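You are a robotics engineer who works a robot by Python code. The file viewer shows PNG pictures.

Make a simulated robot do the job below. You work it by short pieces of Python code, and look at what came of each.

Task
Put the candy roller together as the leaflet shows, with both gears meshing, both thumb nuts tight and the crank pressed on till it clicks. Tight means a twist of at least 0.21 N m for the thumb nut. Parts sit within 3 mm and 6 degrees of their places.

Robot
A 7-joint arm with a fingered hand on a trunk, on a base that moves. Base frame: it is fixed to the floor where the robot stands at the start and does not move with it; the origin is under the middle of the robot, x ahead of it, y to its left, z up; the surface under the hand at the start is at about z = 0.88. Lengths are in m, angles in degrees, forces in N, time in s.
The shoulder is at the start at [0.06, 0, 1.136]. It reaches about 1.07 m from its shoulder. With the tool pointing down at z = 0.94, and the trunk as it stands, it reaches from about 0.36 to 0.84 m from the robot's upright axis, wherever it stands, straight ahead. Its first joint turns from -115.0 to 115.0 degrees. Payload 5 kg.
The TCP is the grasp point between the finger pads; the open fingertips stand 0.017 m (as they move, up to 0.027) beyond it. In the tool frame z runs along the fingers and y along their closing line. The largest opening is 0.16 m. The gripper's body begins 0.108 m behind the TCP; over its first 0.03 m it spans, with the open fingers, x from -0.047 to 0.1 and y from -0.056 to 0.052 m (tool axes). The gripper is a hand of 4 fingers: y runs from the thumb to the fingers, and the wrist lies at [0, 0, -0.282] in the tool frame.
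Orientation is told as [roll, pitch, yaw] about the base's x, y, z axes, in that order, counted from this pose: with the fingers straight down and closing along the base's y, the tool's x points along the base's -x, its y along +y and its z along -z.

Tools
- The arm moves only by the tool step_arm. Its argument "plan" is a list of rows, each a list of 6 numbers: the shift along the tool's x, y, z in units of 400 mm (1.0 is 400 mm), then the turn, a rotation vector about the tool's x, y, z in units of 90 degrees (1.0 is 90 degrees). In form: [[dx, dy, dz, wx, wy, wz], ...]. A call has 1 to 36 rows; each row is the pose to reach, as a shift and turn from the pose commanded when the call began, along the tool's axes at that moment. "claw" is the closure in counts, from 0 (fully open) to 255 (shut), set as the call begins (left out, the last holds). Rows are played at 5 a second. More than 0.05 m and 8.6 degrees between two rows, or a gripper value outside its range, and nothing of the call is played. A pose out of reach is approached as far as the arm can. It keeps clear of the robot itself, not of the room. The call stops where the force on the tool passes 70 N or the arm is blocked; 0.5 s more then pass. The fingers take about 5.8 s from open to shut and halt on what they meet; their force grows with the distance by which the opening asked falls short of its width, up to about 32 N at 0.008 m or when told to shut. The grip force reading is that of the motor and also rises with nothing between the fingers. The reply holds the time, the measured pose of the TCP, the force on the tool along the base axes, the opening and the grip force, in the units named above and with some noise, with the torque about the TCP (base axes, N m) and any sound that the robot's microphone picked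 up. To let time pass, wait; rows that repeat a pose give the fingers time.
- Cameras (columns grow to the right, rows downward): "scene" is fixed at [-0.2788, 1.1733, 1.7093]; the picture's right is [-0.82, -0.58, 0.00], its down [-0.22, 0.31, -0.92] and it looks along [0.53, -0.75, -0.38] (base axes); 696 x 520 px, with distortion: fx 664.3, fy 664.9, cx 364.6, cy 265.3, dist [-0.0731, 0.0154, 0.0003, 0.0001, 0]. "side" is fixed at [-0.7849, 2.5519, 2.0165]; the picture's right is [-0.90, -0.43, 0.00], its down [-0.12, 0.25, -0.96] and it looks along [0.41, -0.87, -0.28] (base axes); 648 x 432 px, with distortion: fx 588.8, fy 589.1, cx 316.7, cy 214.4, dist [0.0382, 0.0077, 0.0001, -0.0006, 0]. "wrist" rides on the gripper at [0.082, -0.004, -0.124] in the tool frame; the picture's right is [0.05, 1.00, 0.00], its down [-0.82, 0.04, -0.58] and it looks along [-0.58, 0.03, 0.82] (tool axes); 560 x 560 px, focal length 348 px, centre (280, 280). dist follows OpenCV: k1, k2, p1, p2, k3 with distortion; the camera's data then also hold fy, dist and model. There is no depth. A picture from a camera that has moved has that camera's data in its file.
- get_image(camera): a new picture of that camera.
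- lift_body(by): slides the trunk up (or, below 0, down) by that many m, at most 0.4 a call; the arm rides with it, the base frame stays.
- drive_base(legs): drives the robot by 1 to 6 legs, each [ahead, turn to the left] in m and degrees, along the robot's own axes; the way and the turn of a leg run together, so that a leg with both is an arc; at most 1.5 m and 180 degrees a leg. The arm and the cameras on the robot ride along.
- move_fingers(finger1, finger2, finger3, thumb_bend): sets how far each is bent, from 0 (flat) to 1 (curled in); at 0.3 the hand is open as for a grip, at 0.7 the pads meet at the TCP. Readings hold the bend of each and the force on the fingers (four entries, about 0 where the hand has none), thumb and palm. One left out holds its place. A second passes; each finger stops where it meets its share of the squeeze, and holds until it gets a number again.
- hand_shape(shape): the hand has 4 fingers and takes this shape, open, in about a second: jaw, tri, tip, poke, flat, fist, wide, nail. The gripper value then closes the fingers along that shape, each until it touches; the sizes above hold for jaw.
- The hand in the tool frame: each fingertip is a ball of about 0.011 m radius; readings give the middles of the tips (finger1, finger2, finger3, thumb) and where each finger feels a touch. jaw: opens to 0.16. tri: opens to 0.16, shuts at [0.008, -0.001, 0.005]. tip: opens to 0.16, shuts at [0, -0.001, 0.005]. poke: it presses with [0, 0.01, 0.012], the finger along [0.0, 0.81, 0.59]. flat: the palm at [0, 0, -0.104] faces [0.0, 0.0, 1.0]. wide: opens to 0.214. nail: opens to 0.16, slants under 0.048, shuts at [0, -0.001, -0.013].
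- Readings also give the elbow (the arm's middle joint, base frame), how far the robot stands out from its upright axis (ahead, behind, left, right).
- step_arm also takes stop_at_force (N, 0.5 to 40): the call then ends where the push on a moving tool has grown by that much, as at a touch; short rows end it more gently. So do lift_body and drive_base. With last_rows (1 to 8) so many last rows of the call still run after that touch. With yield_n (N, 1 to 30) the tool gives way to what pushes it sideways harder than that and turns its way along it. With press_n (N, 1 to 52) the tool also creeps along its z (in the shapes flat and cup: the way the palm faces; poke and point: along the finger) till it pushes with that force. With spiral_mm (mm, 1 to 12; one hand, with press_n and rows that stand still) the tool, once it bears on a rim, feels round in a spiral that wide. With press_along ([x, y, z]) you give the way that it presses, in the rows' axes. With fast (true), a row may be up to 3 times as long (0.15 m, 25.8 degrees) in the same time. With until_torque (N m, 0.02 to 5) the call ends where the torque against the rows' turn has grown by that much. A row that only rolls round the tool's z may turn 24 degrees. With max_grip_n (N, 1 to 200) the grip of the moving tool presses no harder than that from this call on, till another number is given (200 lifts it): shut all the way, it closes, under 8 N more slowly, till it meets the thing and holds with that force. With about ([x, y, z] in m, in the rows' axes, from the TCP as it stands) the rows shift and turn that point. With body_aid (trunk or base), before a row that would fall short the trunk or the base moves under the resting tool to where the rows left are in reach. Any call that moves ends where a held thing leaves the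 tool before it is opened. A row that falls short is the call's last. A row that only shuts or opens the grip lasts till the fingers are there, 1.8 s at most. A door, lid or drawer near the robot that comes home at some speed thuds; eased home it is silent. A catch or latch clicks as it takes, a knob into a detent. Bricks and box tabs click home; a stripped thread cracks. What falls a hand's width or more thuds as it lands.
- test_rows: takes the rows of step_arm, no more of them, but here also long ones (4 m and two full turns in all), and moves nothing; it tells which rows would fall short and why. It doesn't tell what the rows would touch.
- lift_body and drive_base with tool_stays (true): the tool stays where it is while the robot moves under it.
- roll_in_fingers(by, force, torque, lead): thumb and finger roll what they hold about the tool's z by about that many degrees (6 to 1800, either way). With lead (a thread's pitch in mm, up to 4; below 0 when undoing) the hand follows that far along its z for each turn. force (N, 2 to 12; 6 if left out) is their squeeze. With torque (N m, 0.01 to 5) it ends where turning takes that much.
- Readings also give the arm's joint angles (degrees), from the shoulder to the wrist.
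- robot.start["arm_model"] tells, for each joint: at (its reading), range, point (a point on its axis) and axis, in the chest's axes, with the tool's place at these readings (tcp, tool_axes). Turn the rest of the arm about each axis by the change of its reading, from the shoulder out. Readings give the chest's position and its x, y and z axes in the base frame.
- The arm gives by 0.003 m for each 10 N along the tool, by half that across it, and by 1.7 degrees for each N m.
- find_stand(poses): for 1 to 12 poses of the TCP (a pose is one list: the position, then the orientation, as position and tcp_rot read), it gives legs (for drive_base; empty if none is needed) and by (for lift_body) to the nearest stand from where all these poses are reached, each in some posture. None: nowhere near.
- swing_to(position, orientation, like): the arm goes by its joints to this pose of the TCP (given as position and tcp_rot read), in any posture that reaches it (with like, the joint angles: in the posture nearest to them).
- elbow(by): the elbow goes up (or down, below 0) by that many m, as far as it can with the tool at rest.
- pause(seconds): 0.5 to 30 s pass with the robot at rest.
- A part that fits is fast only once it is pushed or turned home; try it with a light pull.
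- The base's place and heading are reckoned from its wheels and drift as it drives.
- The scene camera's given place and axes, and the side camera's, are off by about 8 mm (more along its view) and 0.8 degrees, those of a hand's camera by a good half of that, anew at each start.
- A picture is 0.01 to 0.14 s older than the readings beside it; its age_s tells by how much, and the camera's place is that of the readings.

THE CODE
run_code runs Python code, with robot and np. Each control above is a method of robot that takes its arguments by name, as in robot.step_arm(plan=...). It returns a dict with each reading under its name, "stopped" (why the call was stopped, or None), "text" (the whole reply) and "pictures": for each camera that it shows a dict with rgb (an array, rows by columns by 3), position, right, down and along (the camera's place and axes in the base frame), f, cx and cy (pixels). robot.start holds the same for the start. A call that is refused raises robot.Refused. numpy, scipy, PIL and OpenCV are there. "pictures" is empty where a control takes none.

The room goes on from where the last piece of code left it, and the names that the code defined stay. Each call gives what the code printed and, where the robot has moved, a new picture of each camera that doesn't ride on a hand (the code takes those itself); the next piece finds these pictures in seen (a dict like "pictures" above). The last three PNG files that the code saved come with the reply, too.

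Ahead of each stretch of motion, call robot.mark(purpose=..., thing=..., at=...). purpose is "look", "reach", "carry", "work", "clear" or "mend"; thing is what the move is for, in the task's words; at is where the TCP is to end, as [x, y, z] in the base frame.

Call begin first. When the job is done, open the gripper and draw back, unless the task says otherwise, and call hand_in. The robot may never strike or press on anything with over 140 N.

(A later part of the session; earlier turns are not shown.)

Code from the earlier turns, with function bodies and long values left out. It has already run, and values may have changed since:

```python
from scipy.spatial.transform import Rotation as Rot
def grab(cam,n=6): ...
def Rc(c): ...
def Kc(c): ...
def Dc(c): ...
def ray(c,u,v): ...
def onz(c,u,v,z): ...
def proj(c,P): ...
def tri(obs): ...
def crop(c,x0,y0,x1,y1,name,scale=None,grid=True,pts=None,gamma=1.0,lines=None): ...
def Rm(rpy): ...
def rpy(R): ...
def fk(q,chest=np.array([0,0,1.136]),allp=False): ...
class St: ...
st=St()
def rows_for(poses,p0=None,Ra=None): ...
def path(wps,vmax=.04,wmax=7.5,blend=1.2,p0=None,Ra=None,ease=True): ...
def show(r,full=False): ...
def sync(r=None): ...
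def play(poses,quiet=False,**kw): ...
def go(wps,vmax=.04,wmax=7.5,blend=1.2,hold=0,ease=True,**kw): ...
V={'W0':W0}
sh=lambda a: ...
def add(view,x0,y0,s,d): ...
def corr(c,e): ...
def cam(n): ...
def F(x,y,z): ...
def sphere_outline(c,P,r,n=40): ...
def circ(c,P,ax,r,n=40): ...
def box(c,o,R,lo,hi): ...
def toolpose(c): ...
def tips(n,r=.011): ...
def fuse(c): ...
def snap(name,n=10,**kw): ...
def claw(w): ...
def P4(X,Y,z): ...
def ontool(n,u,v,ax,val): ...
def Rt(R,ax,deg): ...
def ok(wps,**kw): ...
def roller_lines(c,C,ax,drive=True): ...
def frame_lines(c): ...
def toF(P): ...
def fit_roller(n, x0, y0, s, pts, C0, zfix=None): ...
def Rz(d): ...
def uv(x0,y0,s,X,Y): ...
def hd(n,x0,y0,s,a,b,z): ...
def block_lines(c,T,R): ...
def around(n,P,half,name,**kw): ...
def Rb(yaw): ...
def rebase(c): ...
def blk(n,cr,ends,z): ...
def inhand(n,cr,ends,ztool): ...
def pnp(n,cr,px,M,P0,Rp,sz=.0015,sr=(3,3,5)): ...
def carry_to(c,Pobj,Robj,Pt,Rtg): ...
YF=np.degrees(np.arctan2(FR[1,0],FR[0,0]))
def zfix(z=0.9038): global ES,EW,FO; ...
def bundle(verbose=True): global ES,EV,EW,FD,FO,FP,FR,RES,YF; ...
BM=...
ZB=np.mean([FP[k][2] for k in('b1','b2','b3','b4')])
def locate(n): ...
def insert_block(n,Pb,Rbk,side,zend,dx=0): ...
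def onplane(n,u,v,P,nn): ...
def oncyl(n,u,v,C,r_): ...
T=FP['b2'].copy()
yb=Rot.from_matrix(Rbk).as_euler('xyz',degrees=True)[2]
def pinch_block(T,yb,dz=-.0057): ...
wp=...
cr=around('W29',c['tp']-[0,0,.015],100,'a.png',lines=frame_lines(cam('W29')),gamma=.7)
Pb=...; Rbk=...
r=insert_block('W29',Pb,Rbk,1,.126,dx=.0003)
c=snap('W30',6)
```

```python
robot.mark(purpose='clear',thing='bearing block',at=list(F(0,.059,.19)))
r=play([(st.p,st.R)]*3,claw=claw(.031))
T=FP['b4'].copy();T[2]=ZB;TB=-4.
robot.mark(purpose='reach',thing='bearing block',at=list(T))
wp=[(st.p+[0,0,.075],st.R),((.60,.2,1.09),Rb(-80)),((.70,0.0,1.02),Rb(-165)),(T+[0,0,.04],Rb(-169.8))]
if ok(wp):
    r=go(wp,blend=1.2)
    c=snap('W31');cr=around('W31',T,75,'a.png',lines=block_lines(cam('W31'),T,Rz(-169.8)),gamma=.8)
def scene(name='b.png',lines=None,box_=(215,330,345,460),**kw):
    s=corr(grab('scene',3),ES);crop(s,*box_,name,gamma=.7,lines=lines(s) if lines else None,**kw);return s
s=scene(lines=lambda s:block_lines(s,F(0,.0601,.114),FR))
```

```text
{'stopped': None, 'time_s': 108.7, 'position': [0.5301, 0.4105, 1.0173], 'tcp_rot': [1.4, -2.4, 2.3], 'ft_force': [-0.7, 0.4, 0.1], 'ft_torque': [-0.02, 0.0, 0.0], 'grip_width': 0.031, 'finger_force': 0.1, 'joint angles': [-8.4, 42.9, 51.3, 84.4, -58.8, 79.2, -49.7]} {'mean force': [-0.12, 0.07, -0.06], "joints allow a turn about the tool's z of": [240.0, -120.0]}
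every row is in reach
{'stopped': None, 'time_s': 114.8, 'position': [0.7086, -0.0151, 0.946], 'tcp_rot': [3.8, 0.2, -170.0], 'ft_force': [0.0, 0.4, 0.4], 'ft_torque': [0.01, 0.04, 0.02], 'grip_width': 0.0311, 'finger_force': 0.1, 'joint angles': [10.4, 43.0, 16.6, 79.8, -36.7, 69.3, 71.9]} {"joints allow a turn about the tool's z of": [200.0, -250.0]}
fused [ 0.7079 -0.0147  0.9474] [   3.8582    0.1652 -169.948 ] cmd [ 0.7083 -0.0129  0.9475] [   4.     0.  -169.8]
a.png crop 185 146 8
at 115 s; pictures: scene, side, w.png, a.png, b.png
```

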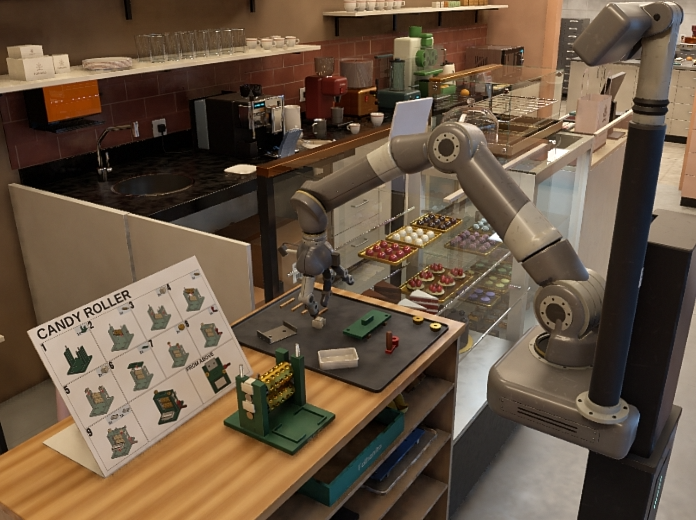

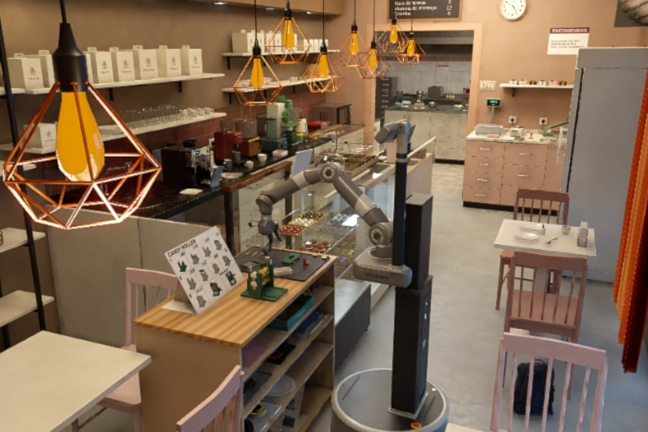

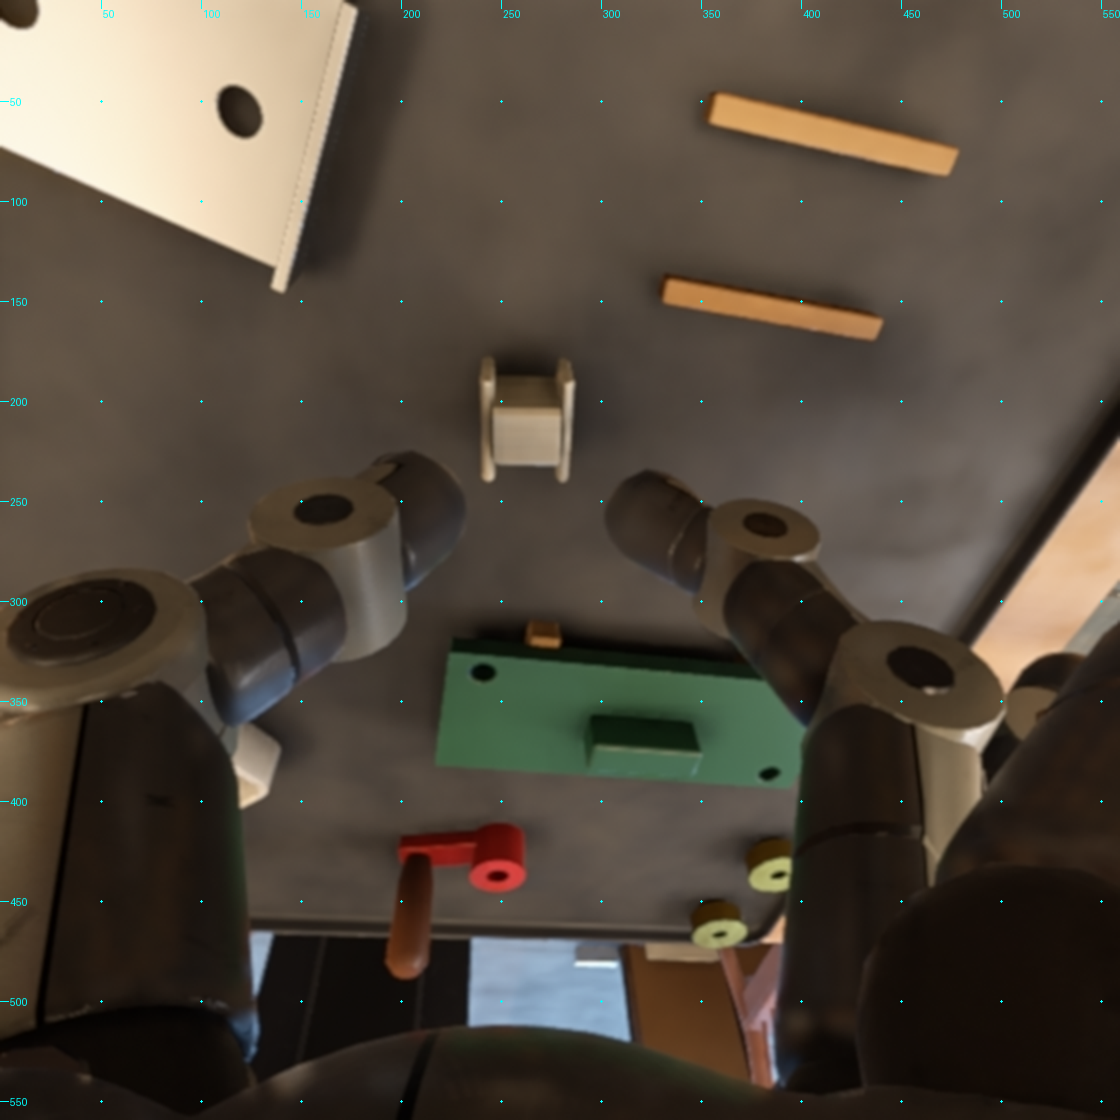

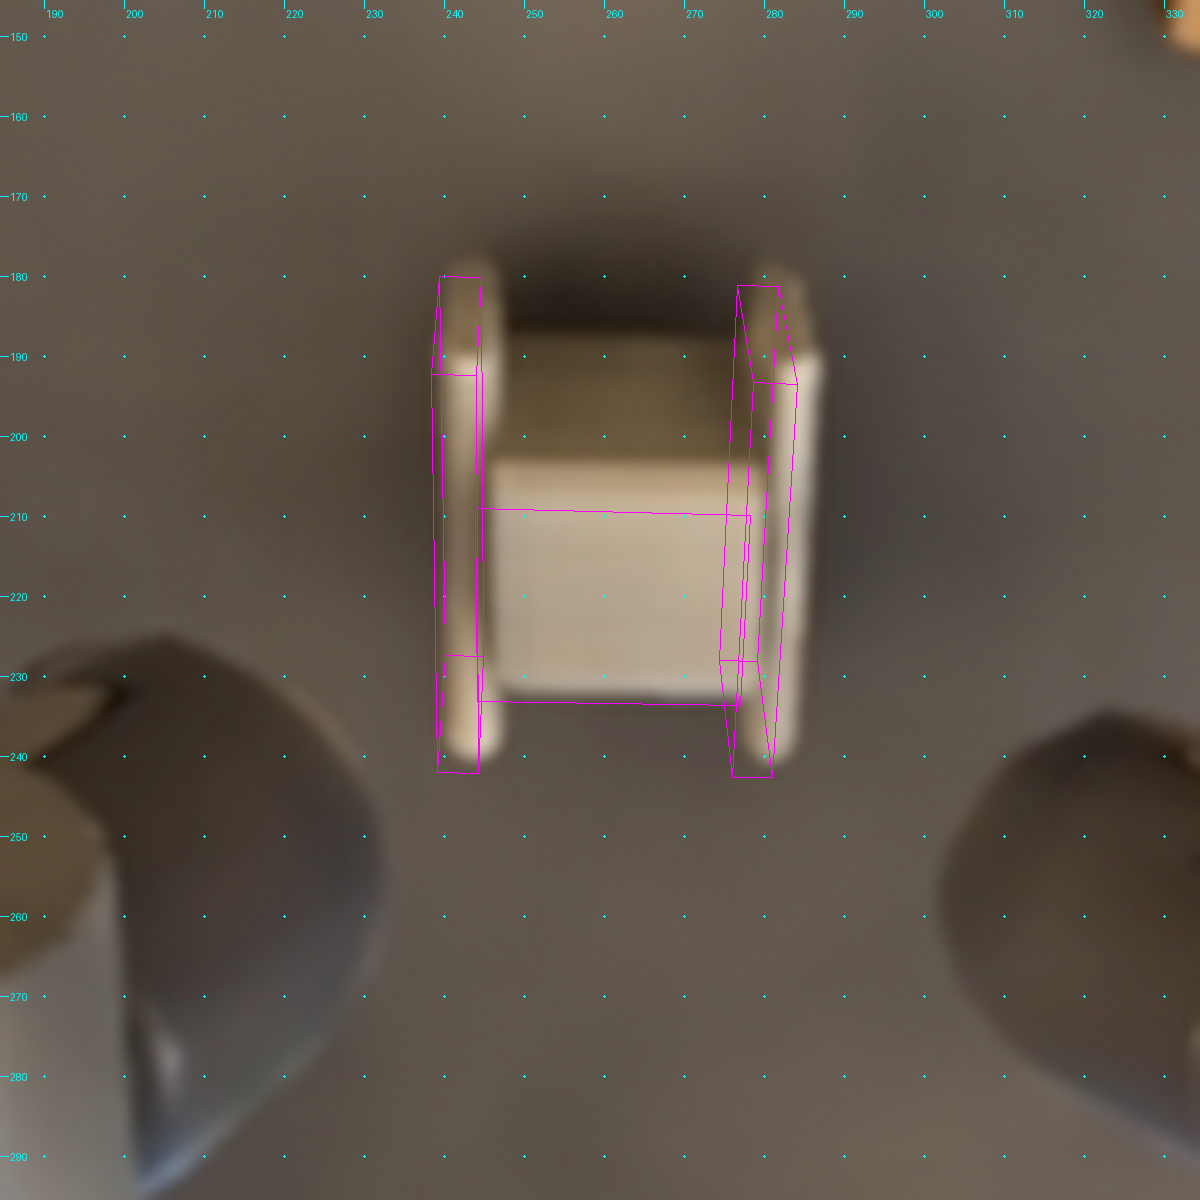

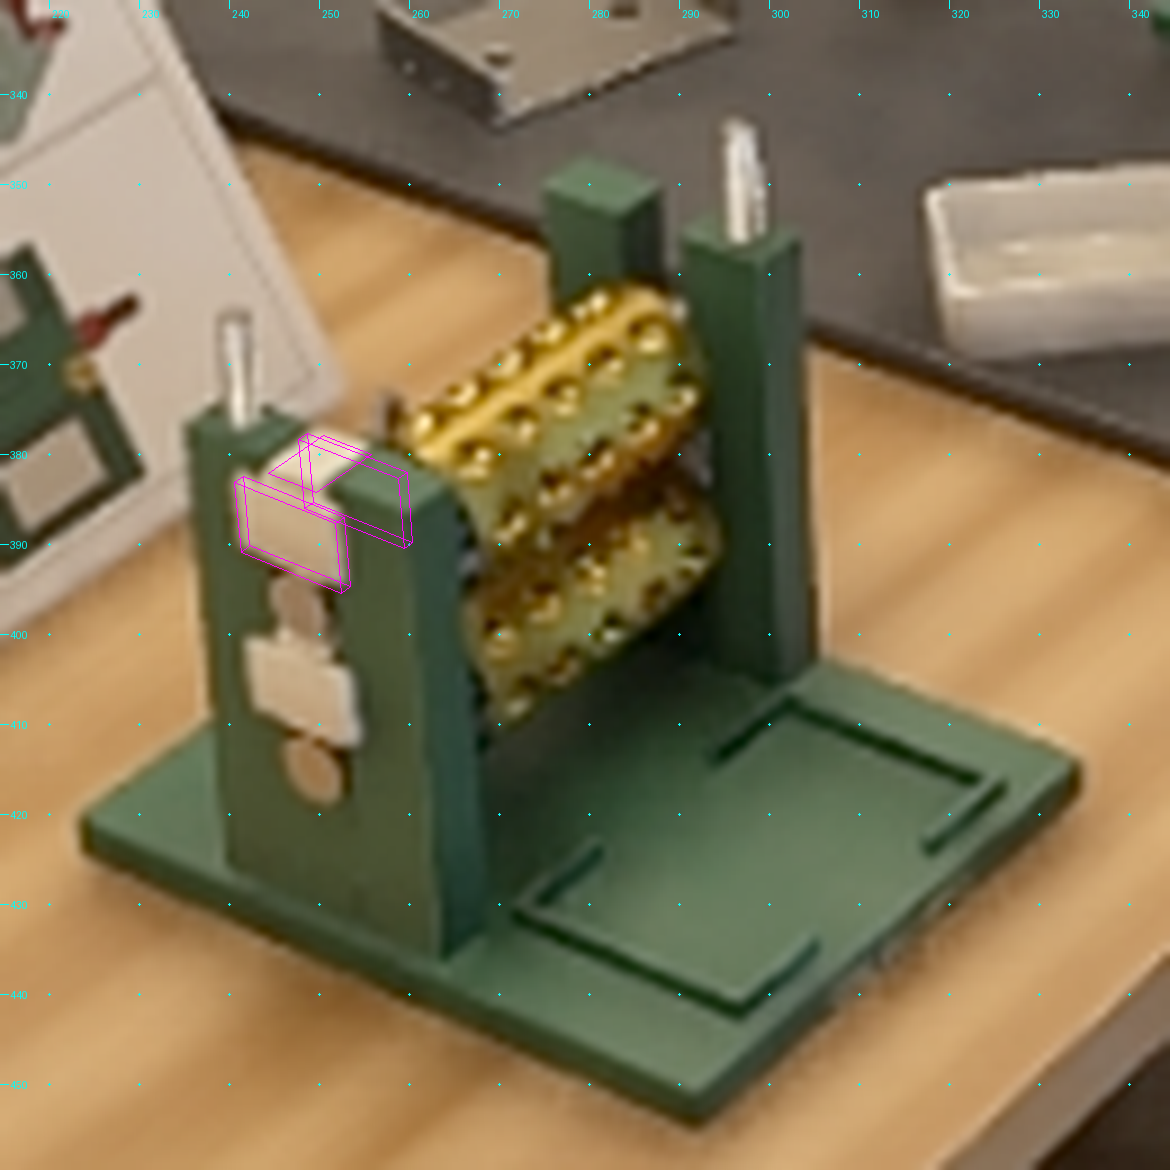

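```python
Pb,Rbk=pnp('W31',cr,[(474,256),(468,355),(473,763),(776,262),(802,358),(771,765)],BM,T,Rz(-169.8),sz=.0003,sr=(.3,.3,5))
yb=Rot.from_matrix(Rbk).as_euler('xyz',degrees=True)[2];print(Pb,yb)
rebase(V['W31'])
if pinch_block(Pb,yb):
    robot.mark(purpose='carry',thing='bearing block',at=list(F(0,-.06,.125)))
    wp=[(st.p+[0,0,.06],st.R),((.62,.14,1.06),Rb(-174)),(F(0,-.066,.195),Rb(YF-180)),(F(0,-.0605,.15),Rb(YF-180))]
    r=go(wp,vmax=.04,blend=1.4,hold=1);print(r['finger forces'],r['fingertips'])
c=snap('W32');cr=around('W32',c['tp']-[0,0,.015],100,'a.png',lines=frame_lines(cam('W32')),gamma=.7)
```

```text
pnp rms 0.31 d [ 1.6 -0.9 -0.1] rot [-0.1 -0.1  0.2] frame [ 0.1604 -0.3732  0.0151] tool [ 0.0021 -0.0033  0.0398]
[ 0.7099 -0.0138  0.9075] -169.6097623621955
every row is in reach
{'stopped': None, 'time_s': 116.5, 'position': [0.7086, -0.0154, 0.9067], 'tcp_rot': [4.1, -0.3, -169.7], 'ft_force': [0.3, -0.6, 0.4], 'ft_torque': [0.0, -0.02, 0.01], 'grip_width': 0.0311, 'finger_force': 0.1, 'joint angles': [10.5, 46.6, 17.1, 80.2, -37.8, 65.5, 74.8]} {"joints allow a turn about the tool's z of": [190.0, -260.0]}
[0.0, 0.0, 0.0, 0.0, 0.0, 0.1]
{'stopped': None, 'time_s': 118.0, 'position': [0.7086, -0.0155, 0.9065], 'tcp_rot': [4.1, -0.3, -169.7], 'ft_force': [0.6, -0.3, -0.4], 'ft_torque': [0.0, 0.01, 0.01], 'grip_width': 0.0203, 'finger_force': 9.8, 'joint angles': [10.5, 46.6, 17.1, 80.2, -37.8, 65.4, 74.8]} {'mean force': [-0.02, -0.06, 0.1], 'touch': [None, [-0.0002, 0.0107, 0.0051], None, [0.0003, -0.0133, 0.0043]], "joints allow a turn about the tool's z of": [190.0, -260.0]}
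[0.0, 8.7, 0.1, 0.0, 8.8, 0.0] [[0.0299, 0.112, -0.0042], [-0.0001, 0.0191, 0.0055], [-0.0295, 0.1088, -0.0014], [0.0001, -0.0215, 0.004]]
{'stopped': None, 'time_s': 121.5, 'position': [0.5348, 0.2934, 1.0418], 'tcp_rot': [4.1, 0.0, -177.5], 'ft_force': [0.5, -0.5, 0.1], 'ft_torque': [0.01, -0.03, -0.06], 'grip_width': 0.0203, 'finger_force': 9.9, 'joint angles': [-15.1, 27.4, 24.2, 92.4, -37.5, 77.4, 109.7]} {'touch': [None, [0.0001, 0.0112, 0.0044], None, [0.0005, -0.012, 0.0042]], "joints allow a turn about the tool's z of": [70.0, -290.0]}
[0.0, 8.7, 0.1, 0.0, 8.8, 0.0] [[0.03, 0.0952, 0.004], [-0.0001, 0.0191, 0.0055], [-0.0302, 0.0966, 0.0032], [0.0001, -0.0215, 0.004]]
fused [0.5347 0.2932 1.042 ] [   4.145    -0.0388 -177.5297] cmd [0.5362 0.2917 1.0424] [   4.        0.     -177.5216]
a.png crop 165 147 6
at 122 s; pictures: scene, side, w.png, a.png
```

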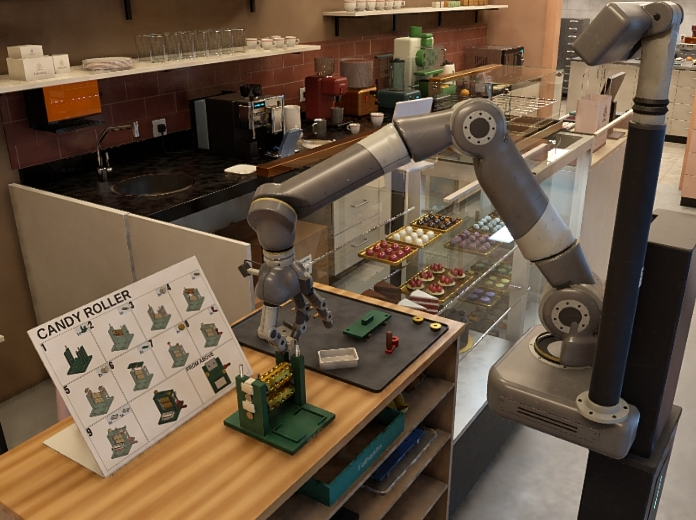

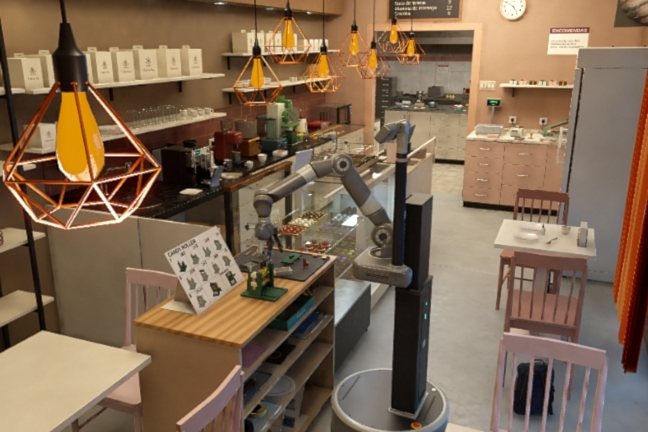

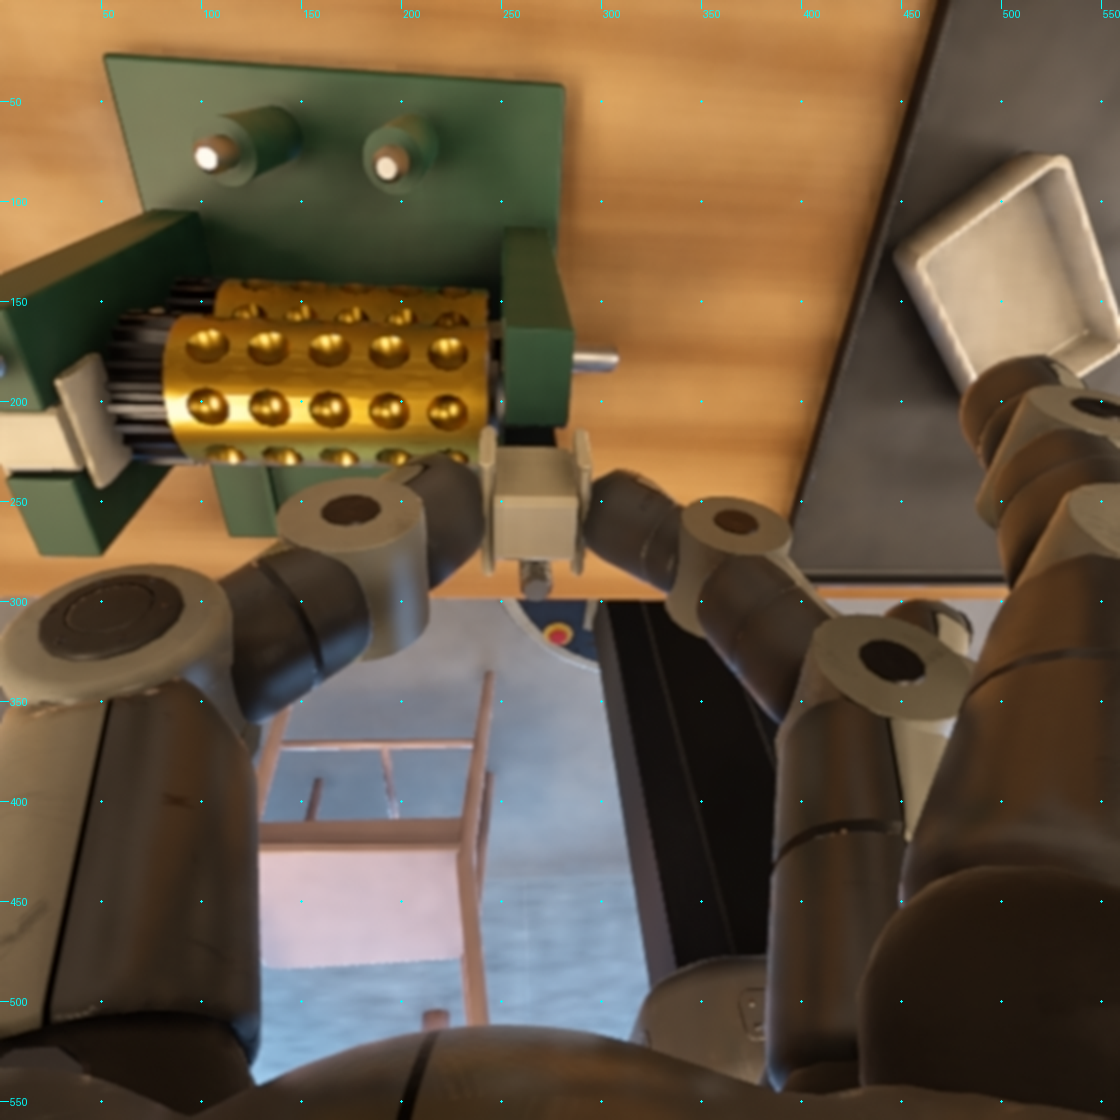

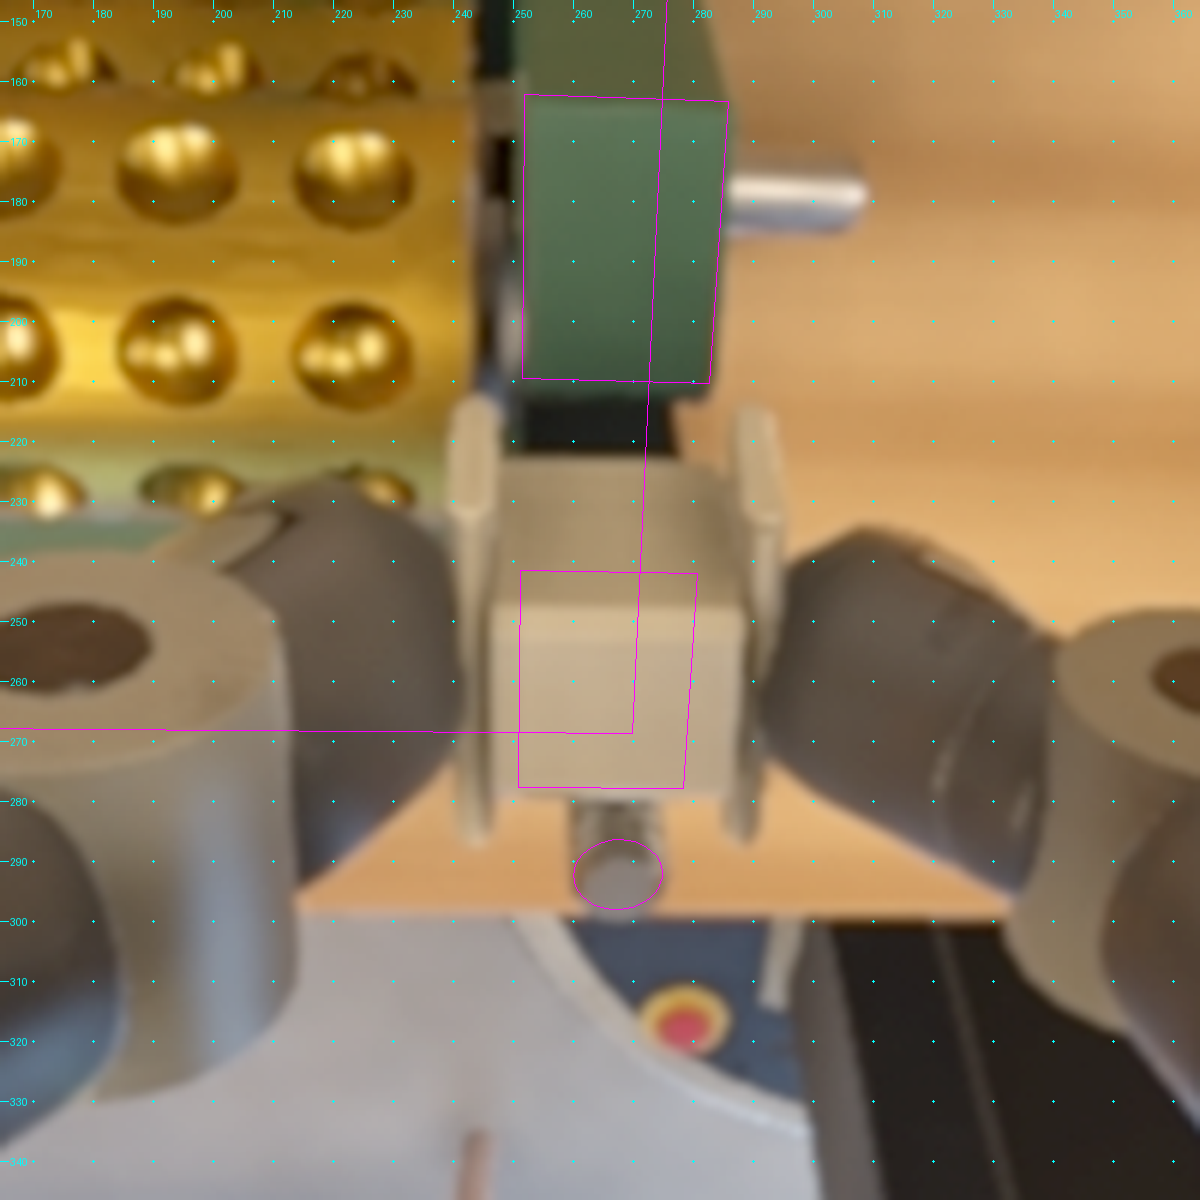

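```python
add('W32',165,147,6,{'b,-c,h':(524,100),'b,-d,h':(735,108),'a,-d,h':(716,399),'a,-c,h':(523,396),'-sx,-sy,sh':(620,887)})
add('W32',0,0,2,{'xb,yh,0':(104,54),'xb,-yh,0':(565,87),'px,py,ph':(206,158),'px,-py,ph':(386,167),'-b,c,h':(102,555),'-b,d,h':(39,554)})
locate('W32')
Pb,Rbk=pnp('W32',cr,[(477,395),(471,513),(477,847),(754,405),(768,522),(742,847)],BM,V['W32']['tp']+[0,0,.001],FR@Rz(180),sz=.0003)
r=insert_block('W32',Pb,Rbk,-1,.1255,dx=-.0003)
c=snap('W33',6)
crop(V['W28'],20,70,220,340,'a.png',scale=5,gamma=.6)
crop(V['W31'],180,300,410,500,'b.png',scale=6,gamma=.6)
```

```text
locate [-0.  -0.9  0.8 -0.2 -0.7 -3.6] rms 0.56 tcp in frame [-0.0011 -0.0589  0.1484]
pnp rms 0.59 d [-0.  -0.1 -0.4] rot [1.1 0.7 0.5] frame [-0.0012 -0.059   0.149 ] tool [-0.      0.0001 -0.0005]
[-0.0003 -0.06    0.1454] [   2.8712   -0.8137 -177.9043]
{'stopped': None, 'time_s': 123.2, 'position': [0.5369, 0.2915, 1.019], 'tcp_rot': [3.0, -0.7, -178.2], 'ft_force': [-0.6, -0.2, -0.5], 'ft_torque': [0.0, 0.02, 0.01], 'grip_width': 0.0203, 'finger_force': 9.7, 'joint angles': [-14.5, 28.8, 24.0, 93.7, -35.7, 73.9, 110.9]} {'touch': [None, [0.0008, 0.0114, 0.0049], None, [0.0001, -0.0121, 0.0042]], "joints allow a turn about the tool's z of": [70.0, -300.0]}
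[ 0.0007 -0.0607  0.1266] [0.1, 8.7, 0.0, 0.0, 8.8, 0.0]
fused [0.5365 0.2916 1.0195] [   3.0418   -0.7004 -178.2077] cmd [0.5358 0.2922 1.0173] [   2.8712   -0.8137 -177.9043]
at 123 s; pictures: scene, side, w.png, a.png, b.png
```

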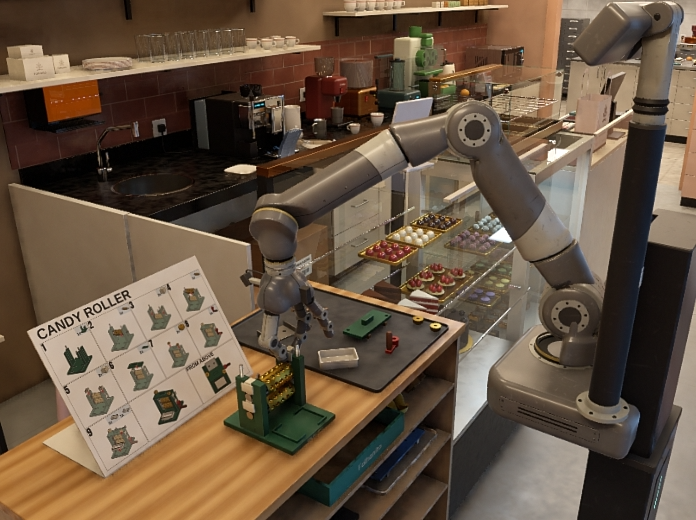

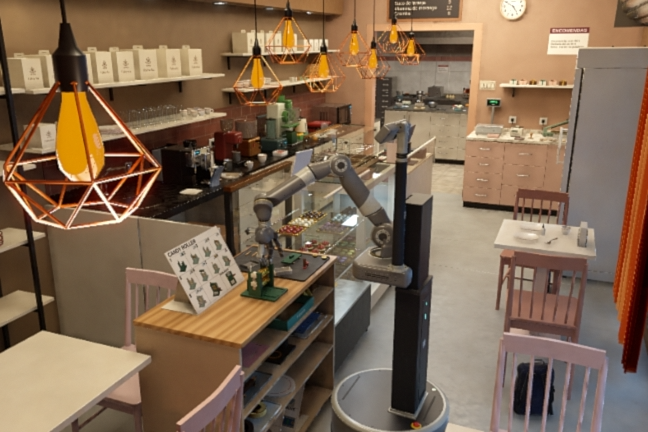

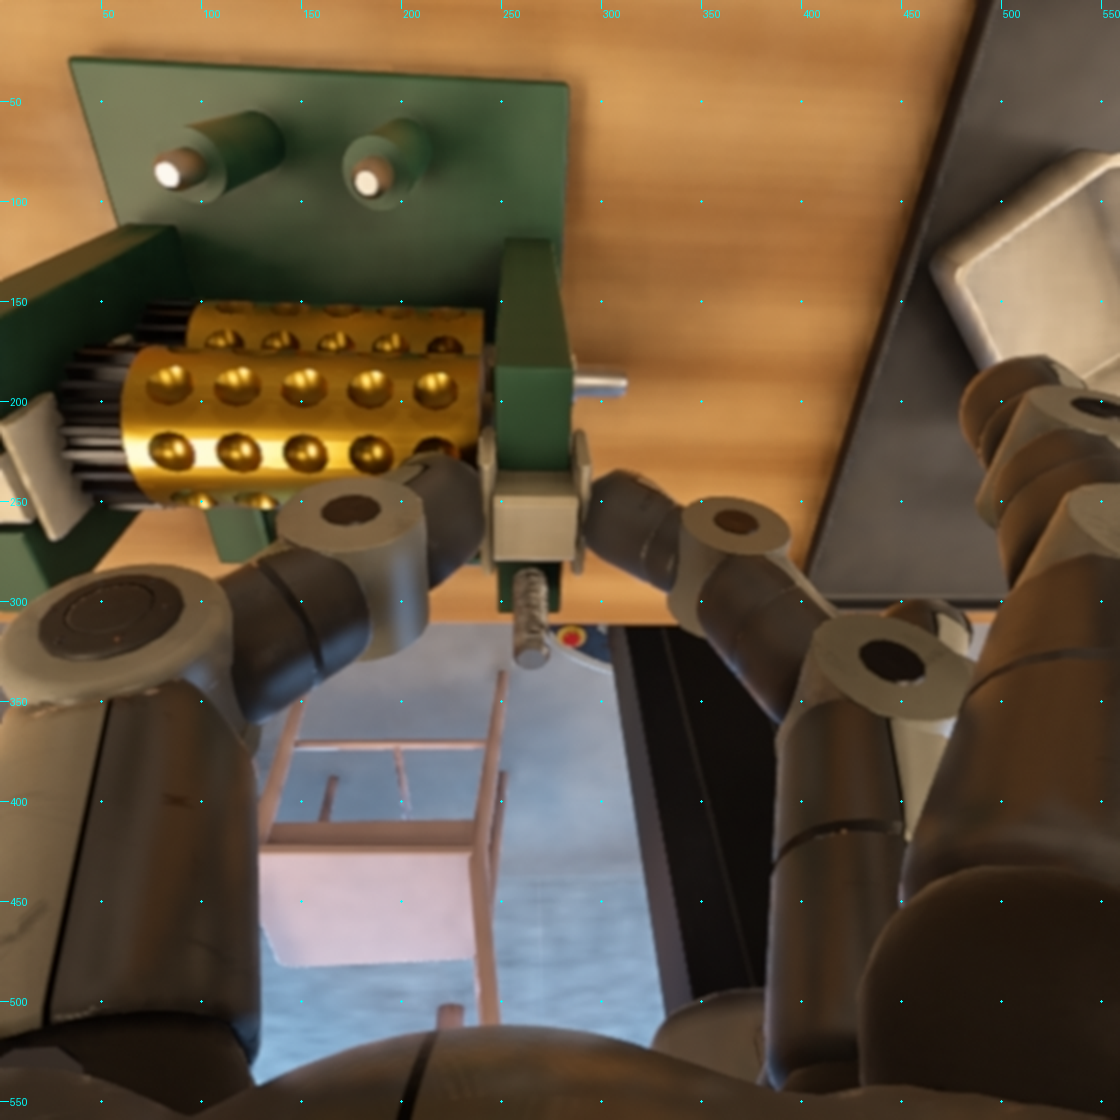

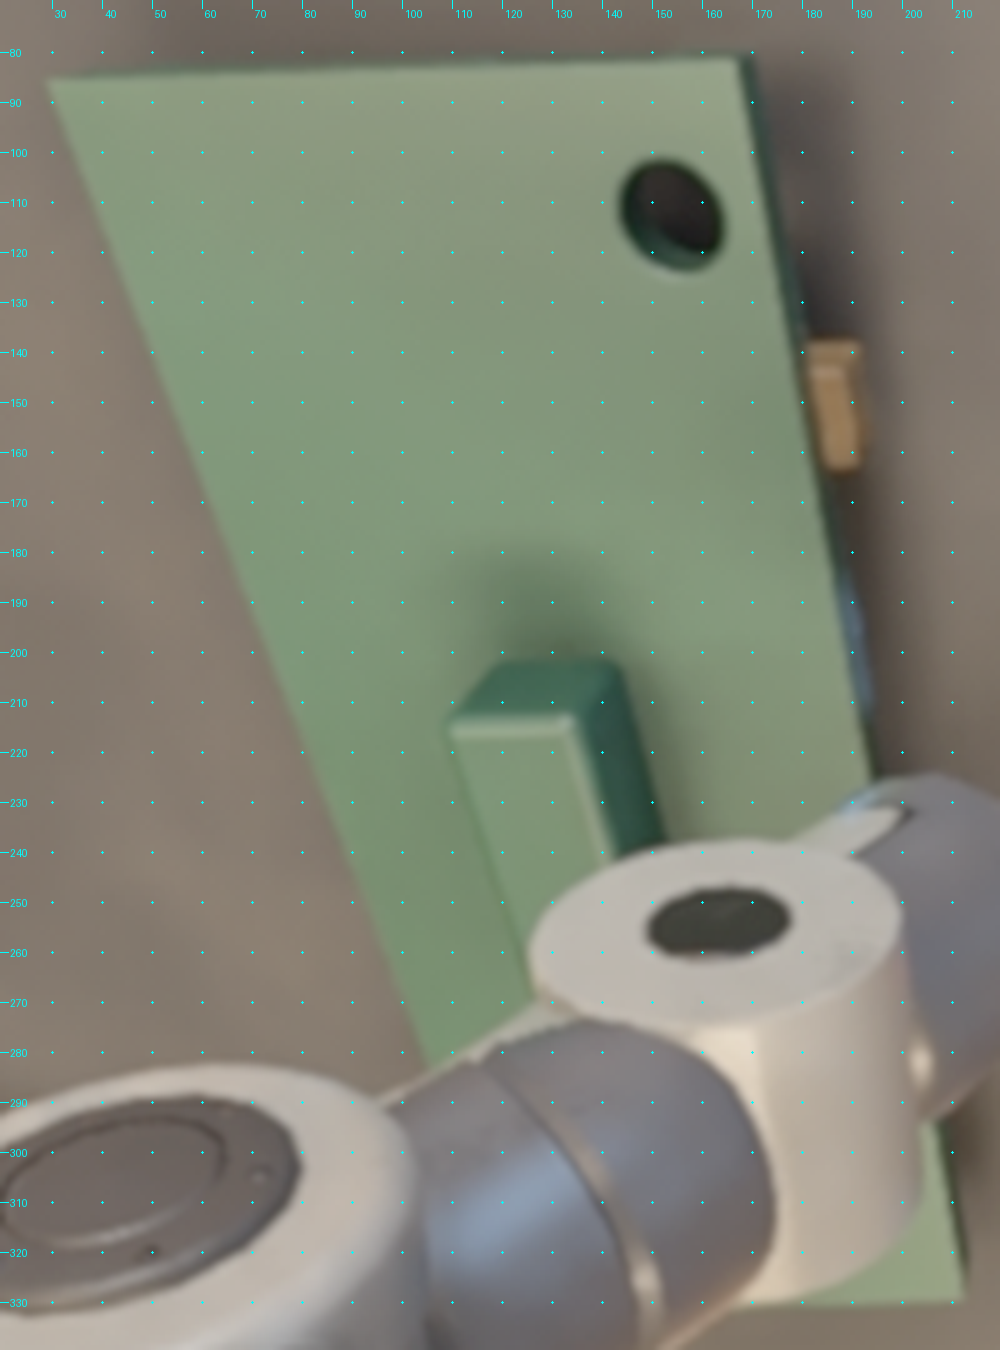

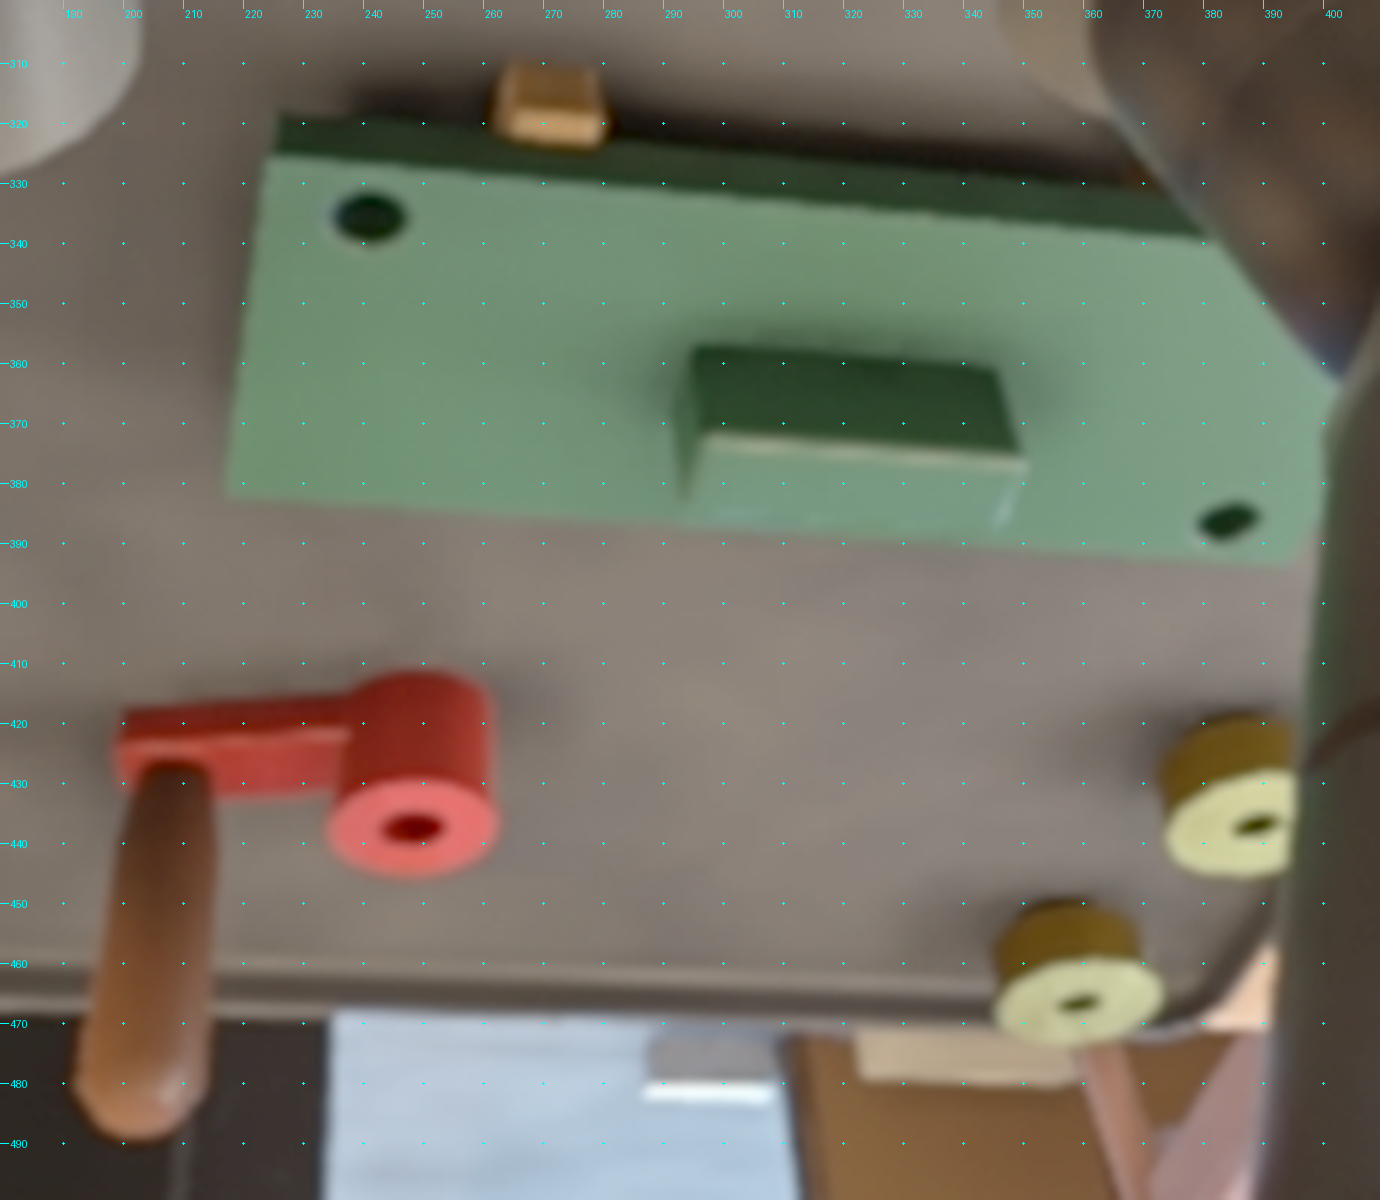

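```python
robot.mark(purpose='clear',thing='bearing block',at=list(F(0,-.06,.19)))
r=play([(st.p-[0,0,.002],st.R)]*3,claw=claw(.031))
CC=np.mean([FP[k] for k in('c1','c2','c3','c4','capA','capB')],0);print(CC)
TB=-1.5
robot.mark(purpose='reach',thing='top plate',at=list(CC))
r=go([(st.p+[0,0,.055],st.R)],vmax=.03)
c=snap('W34',6);cr=around('W34',F(0,0,.11),135,'b.png',lines=block_lines(cam('W34'),F(0,.0601,.114),FR)+block_lines(cam('W34'),F(0,-.0601,.114),FR),gamma=.6)
wp=[((.55,.2,1.08),Rb(-160)),((CC[0],CC[1],1.0),Rb(YF-90)),(CC+[0,0,.05],Rb(YF-90))]
def cap_lines(c,P,R):
    return [proj(c,[P+R@np.array([x*.029,y*.0718,0]) for x,y in[(1,1),(1,-1),(-1,-1),(-1,1),(1,1)]])]+[circ(c,P+R@np.array([s*.0207,s*.0602,0]),R[:,2],.0052) for s in(-1,1)]
if ok(wp):
    r=go(wp,blend=1.6,claw=claw(.067))
    c=snap('W35');crop(c,130,20,410,340,'a.png',scale=4,lines=cap_lines(cam('W35'),CC,FR),gamma=.7)
```

```text
{'stopped': None, 'time_s': 124.3, 'position': [0.5375, 0.2905, 1.0163], 'tcp_rot': [3.0, -0.7, -178.3], 'ft_force': [0.4, -0.2, 0.3], 'ft_torque': [-0.01, 0.02, -0.01], 'grip_width': 0.0291, 'finger_force': 0.1, 'joint angles': [-14.6, 29.0, 23.9, 93.9, -35.7, 73.6, 111.2]} {'mean force': [-0.11, -0.31, 0.29], "joints allow a turn about the tool's z of": [70.0, -300.0]}
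[ 0.5996 -0.0779  0.9017]
{'stopped': None, 'time_s': 125.6, 'position': [0.5373, 0.2897, 1.0713], 'tcp_rot': [3.0, -0.7, -178.3], 'ft_force': [-0.2, 0.1, -0.8], 'ft_torque': [0.0, 0.0, -0.01], 'grip_width': 0.0303, 'finger_force': 0.0, 'joint angles': [-14.7, 25.7, 23.8, 90.1, -36.4, 81.7, 106.4]} {"joints allow a turn about the tool's z of": [70.0, -290.0]}
fused [0.5369 0.2908 1.0715] [   3.015    -0.7034 -178.2507] cmd [0.5358 0.2922 1.0703] [   2.8712   -0.8137 -177.9043]
b.png crop 22 62 4
every row is in reach
{'stopped': None, 'time_s': 129.1, 'position': [0.5983, -0.0799, 0.9531], 'tcp_rot': [1.5, -0.3, -88.0], 'ft_force': [-0.6, 0.5, 0.0], 'ft_torque': [0.01, 0.01, -0.03], 'grip_width': 0.0667, 'finger_force': 0.2, 'joint angles': [31.2, 30.7, 28.8, 103.5, -34.3, 57.3, -10.9]} {"joints allow a turn about the tool's z of": [300.0, -180.0]}
fused [ 0.5986 -0.0797  0.9535] [  1.5461  -0.2595 -87.9416] cmd [ 0.5996 -0.0779  0.9517] [  1.5      0.     -87.5216]
at 129 s; pictures: scene, side, b.png, w.png, a.png
```

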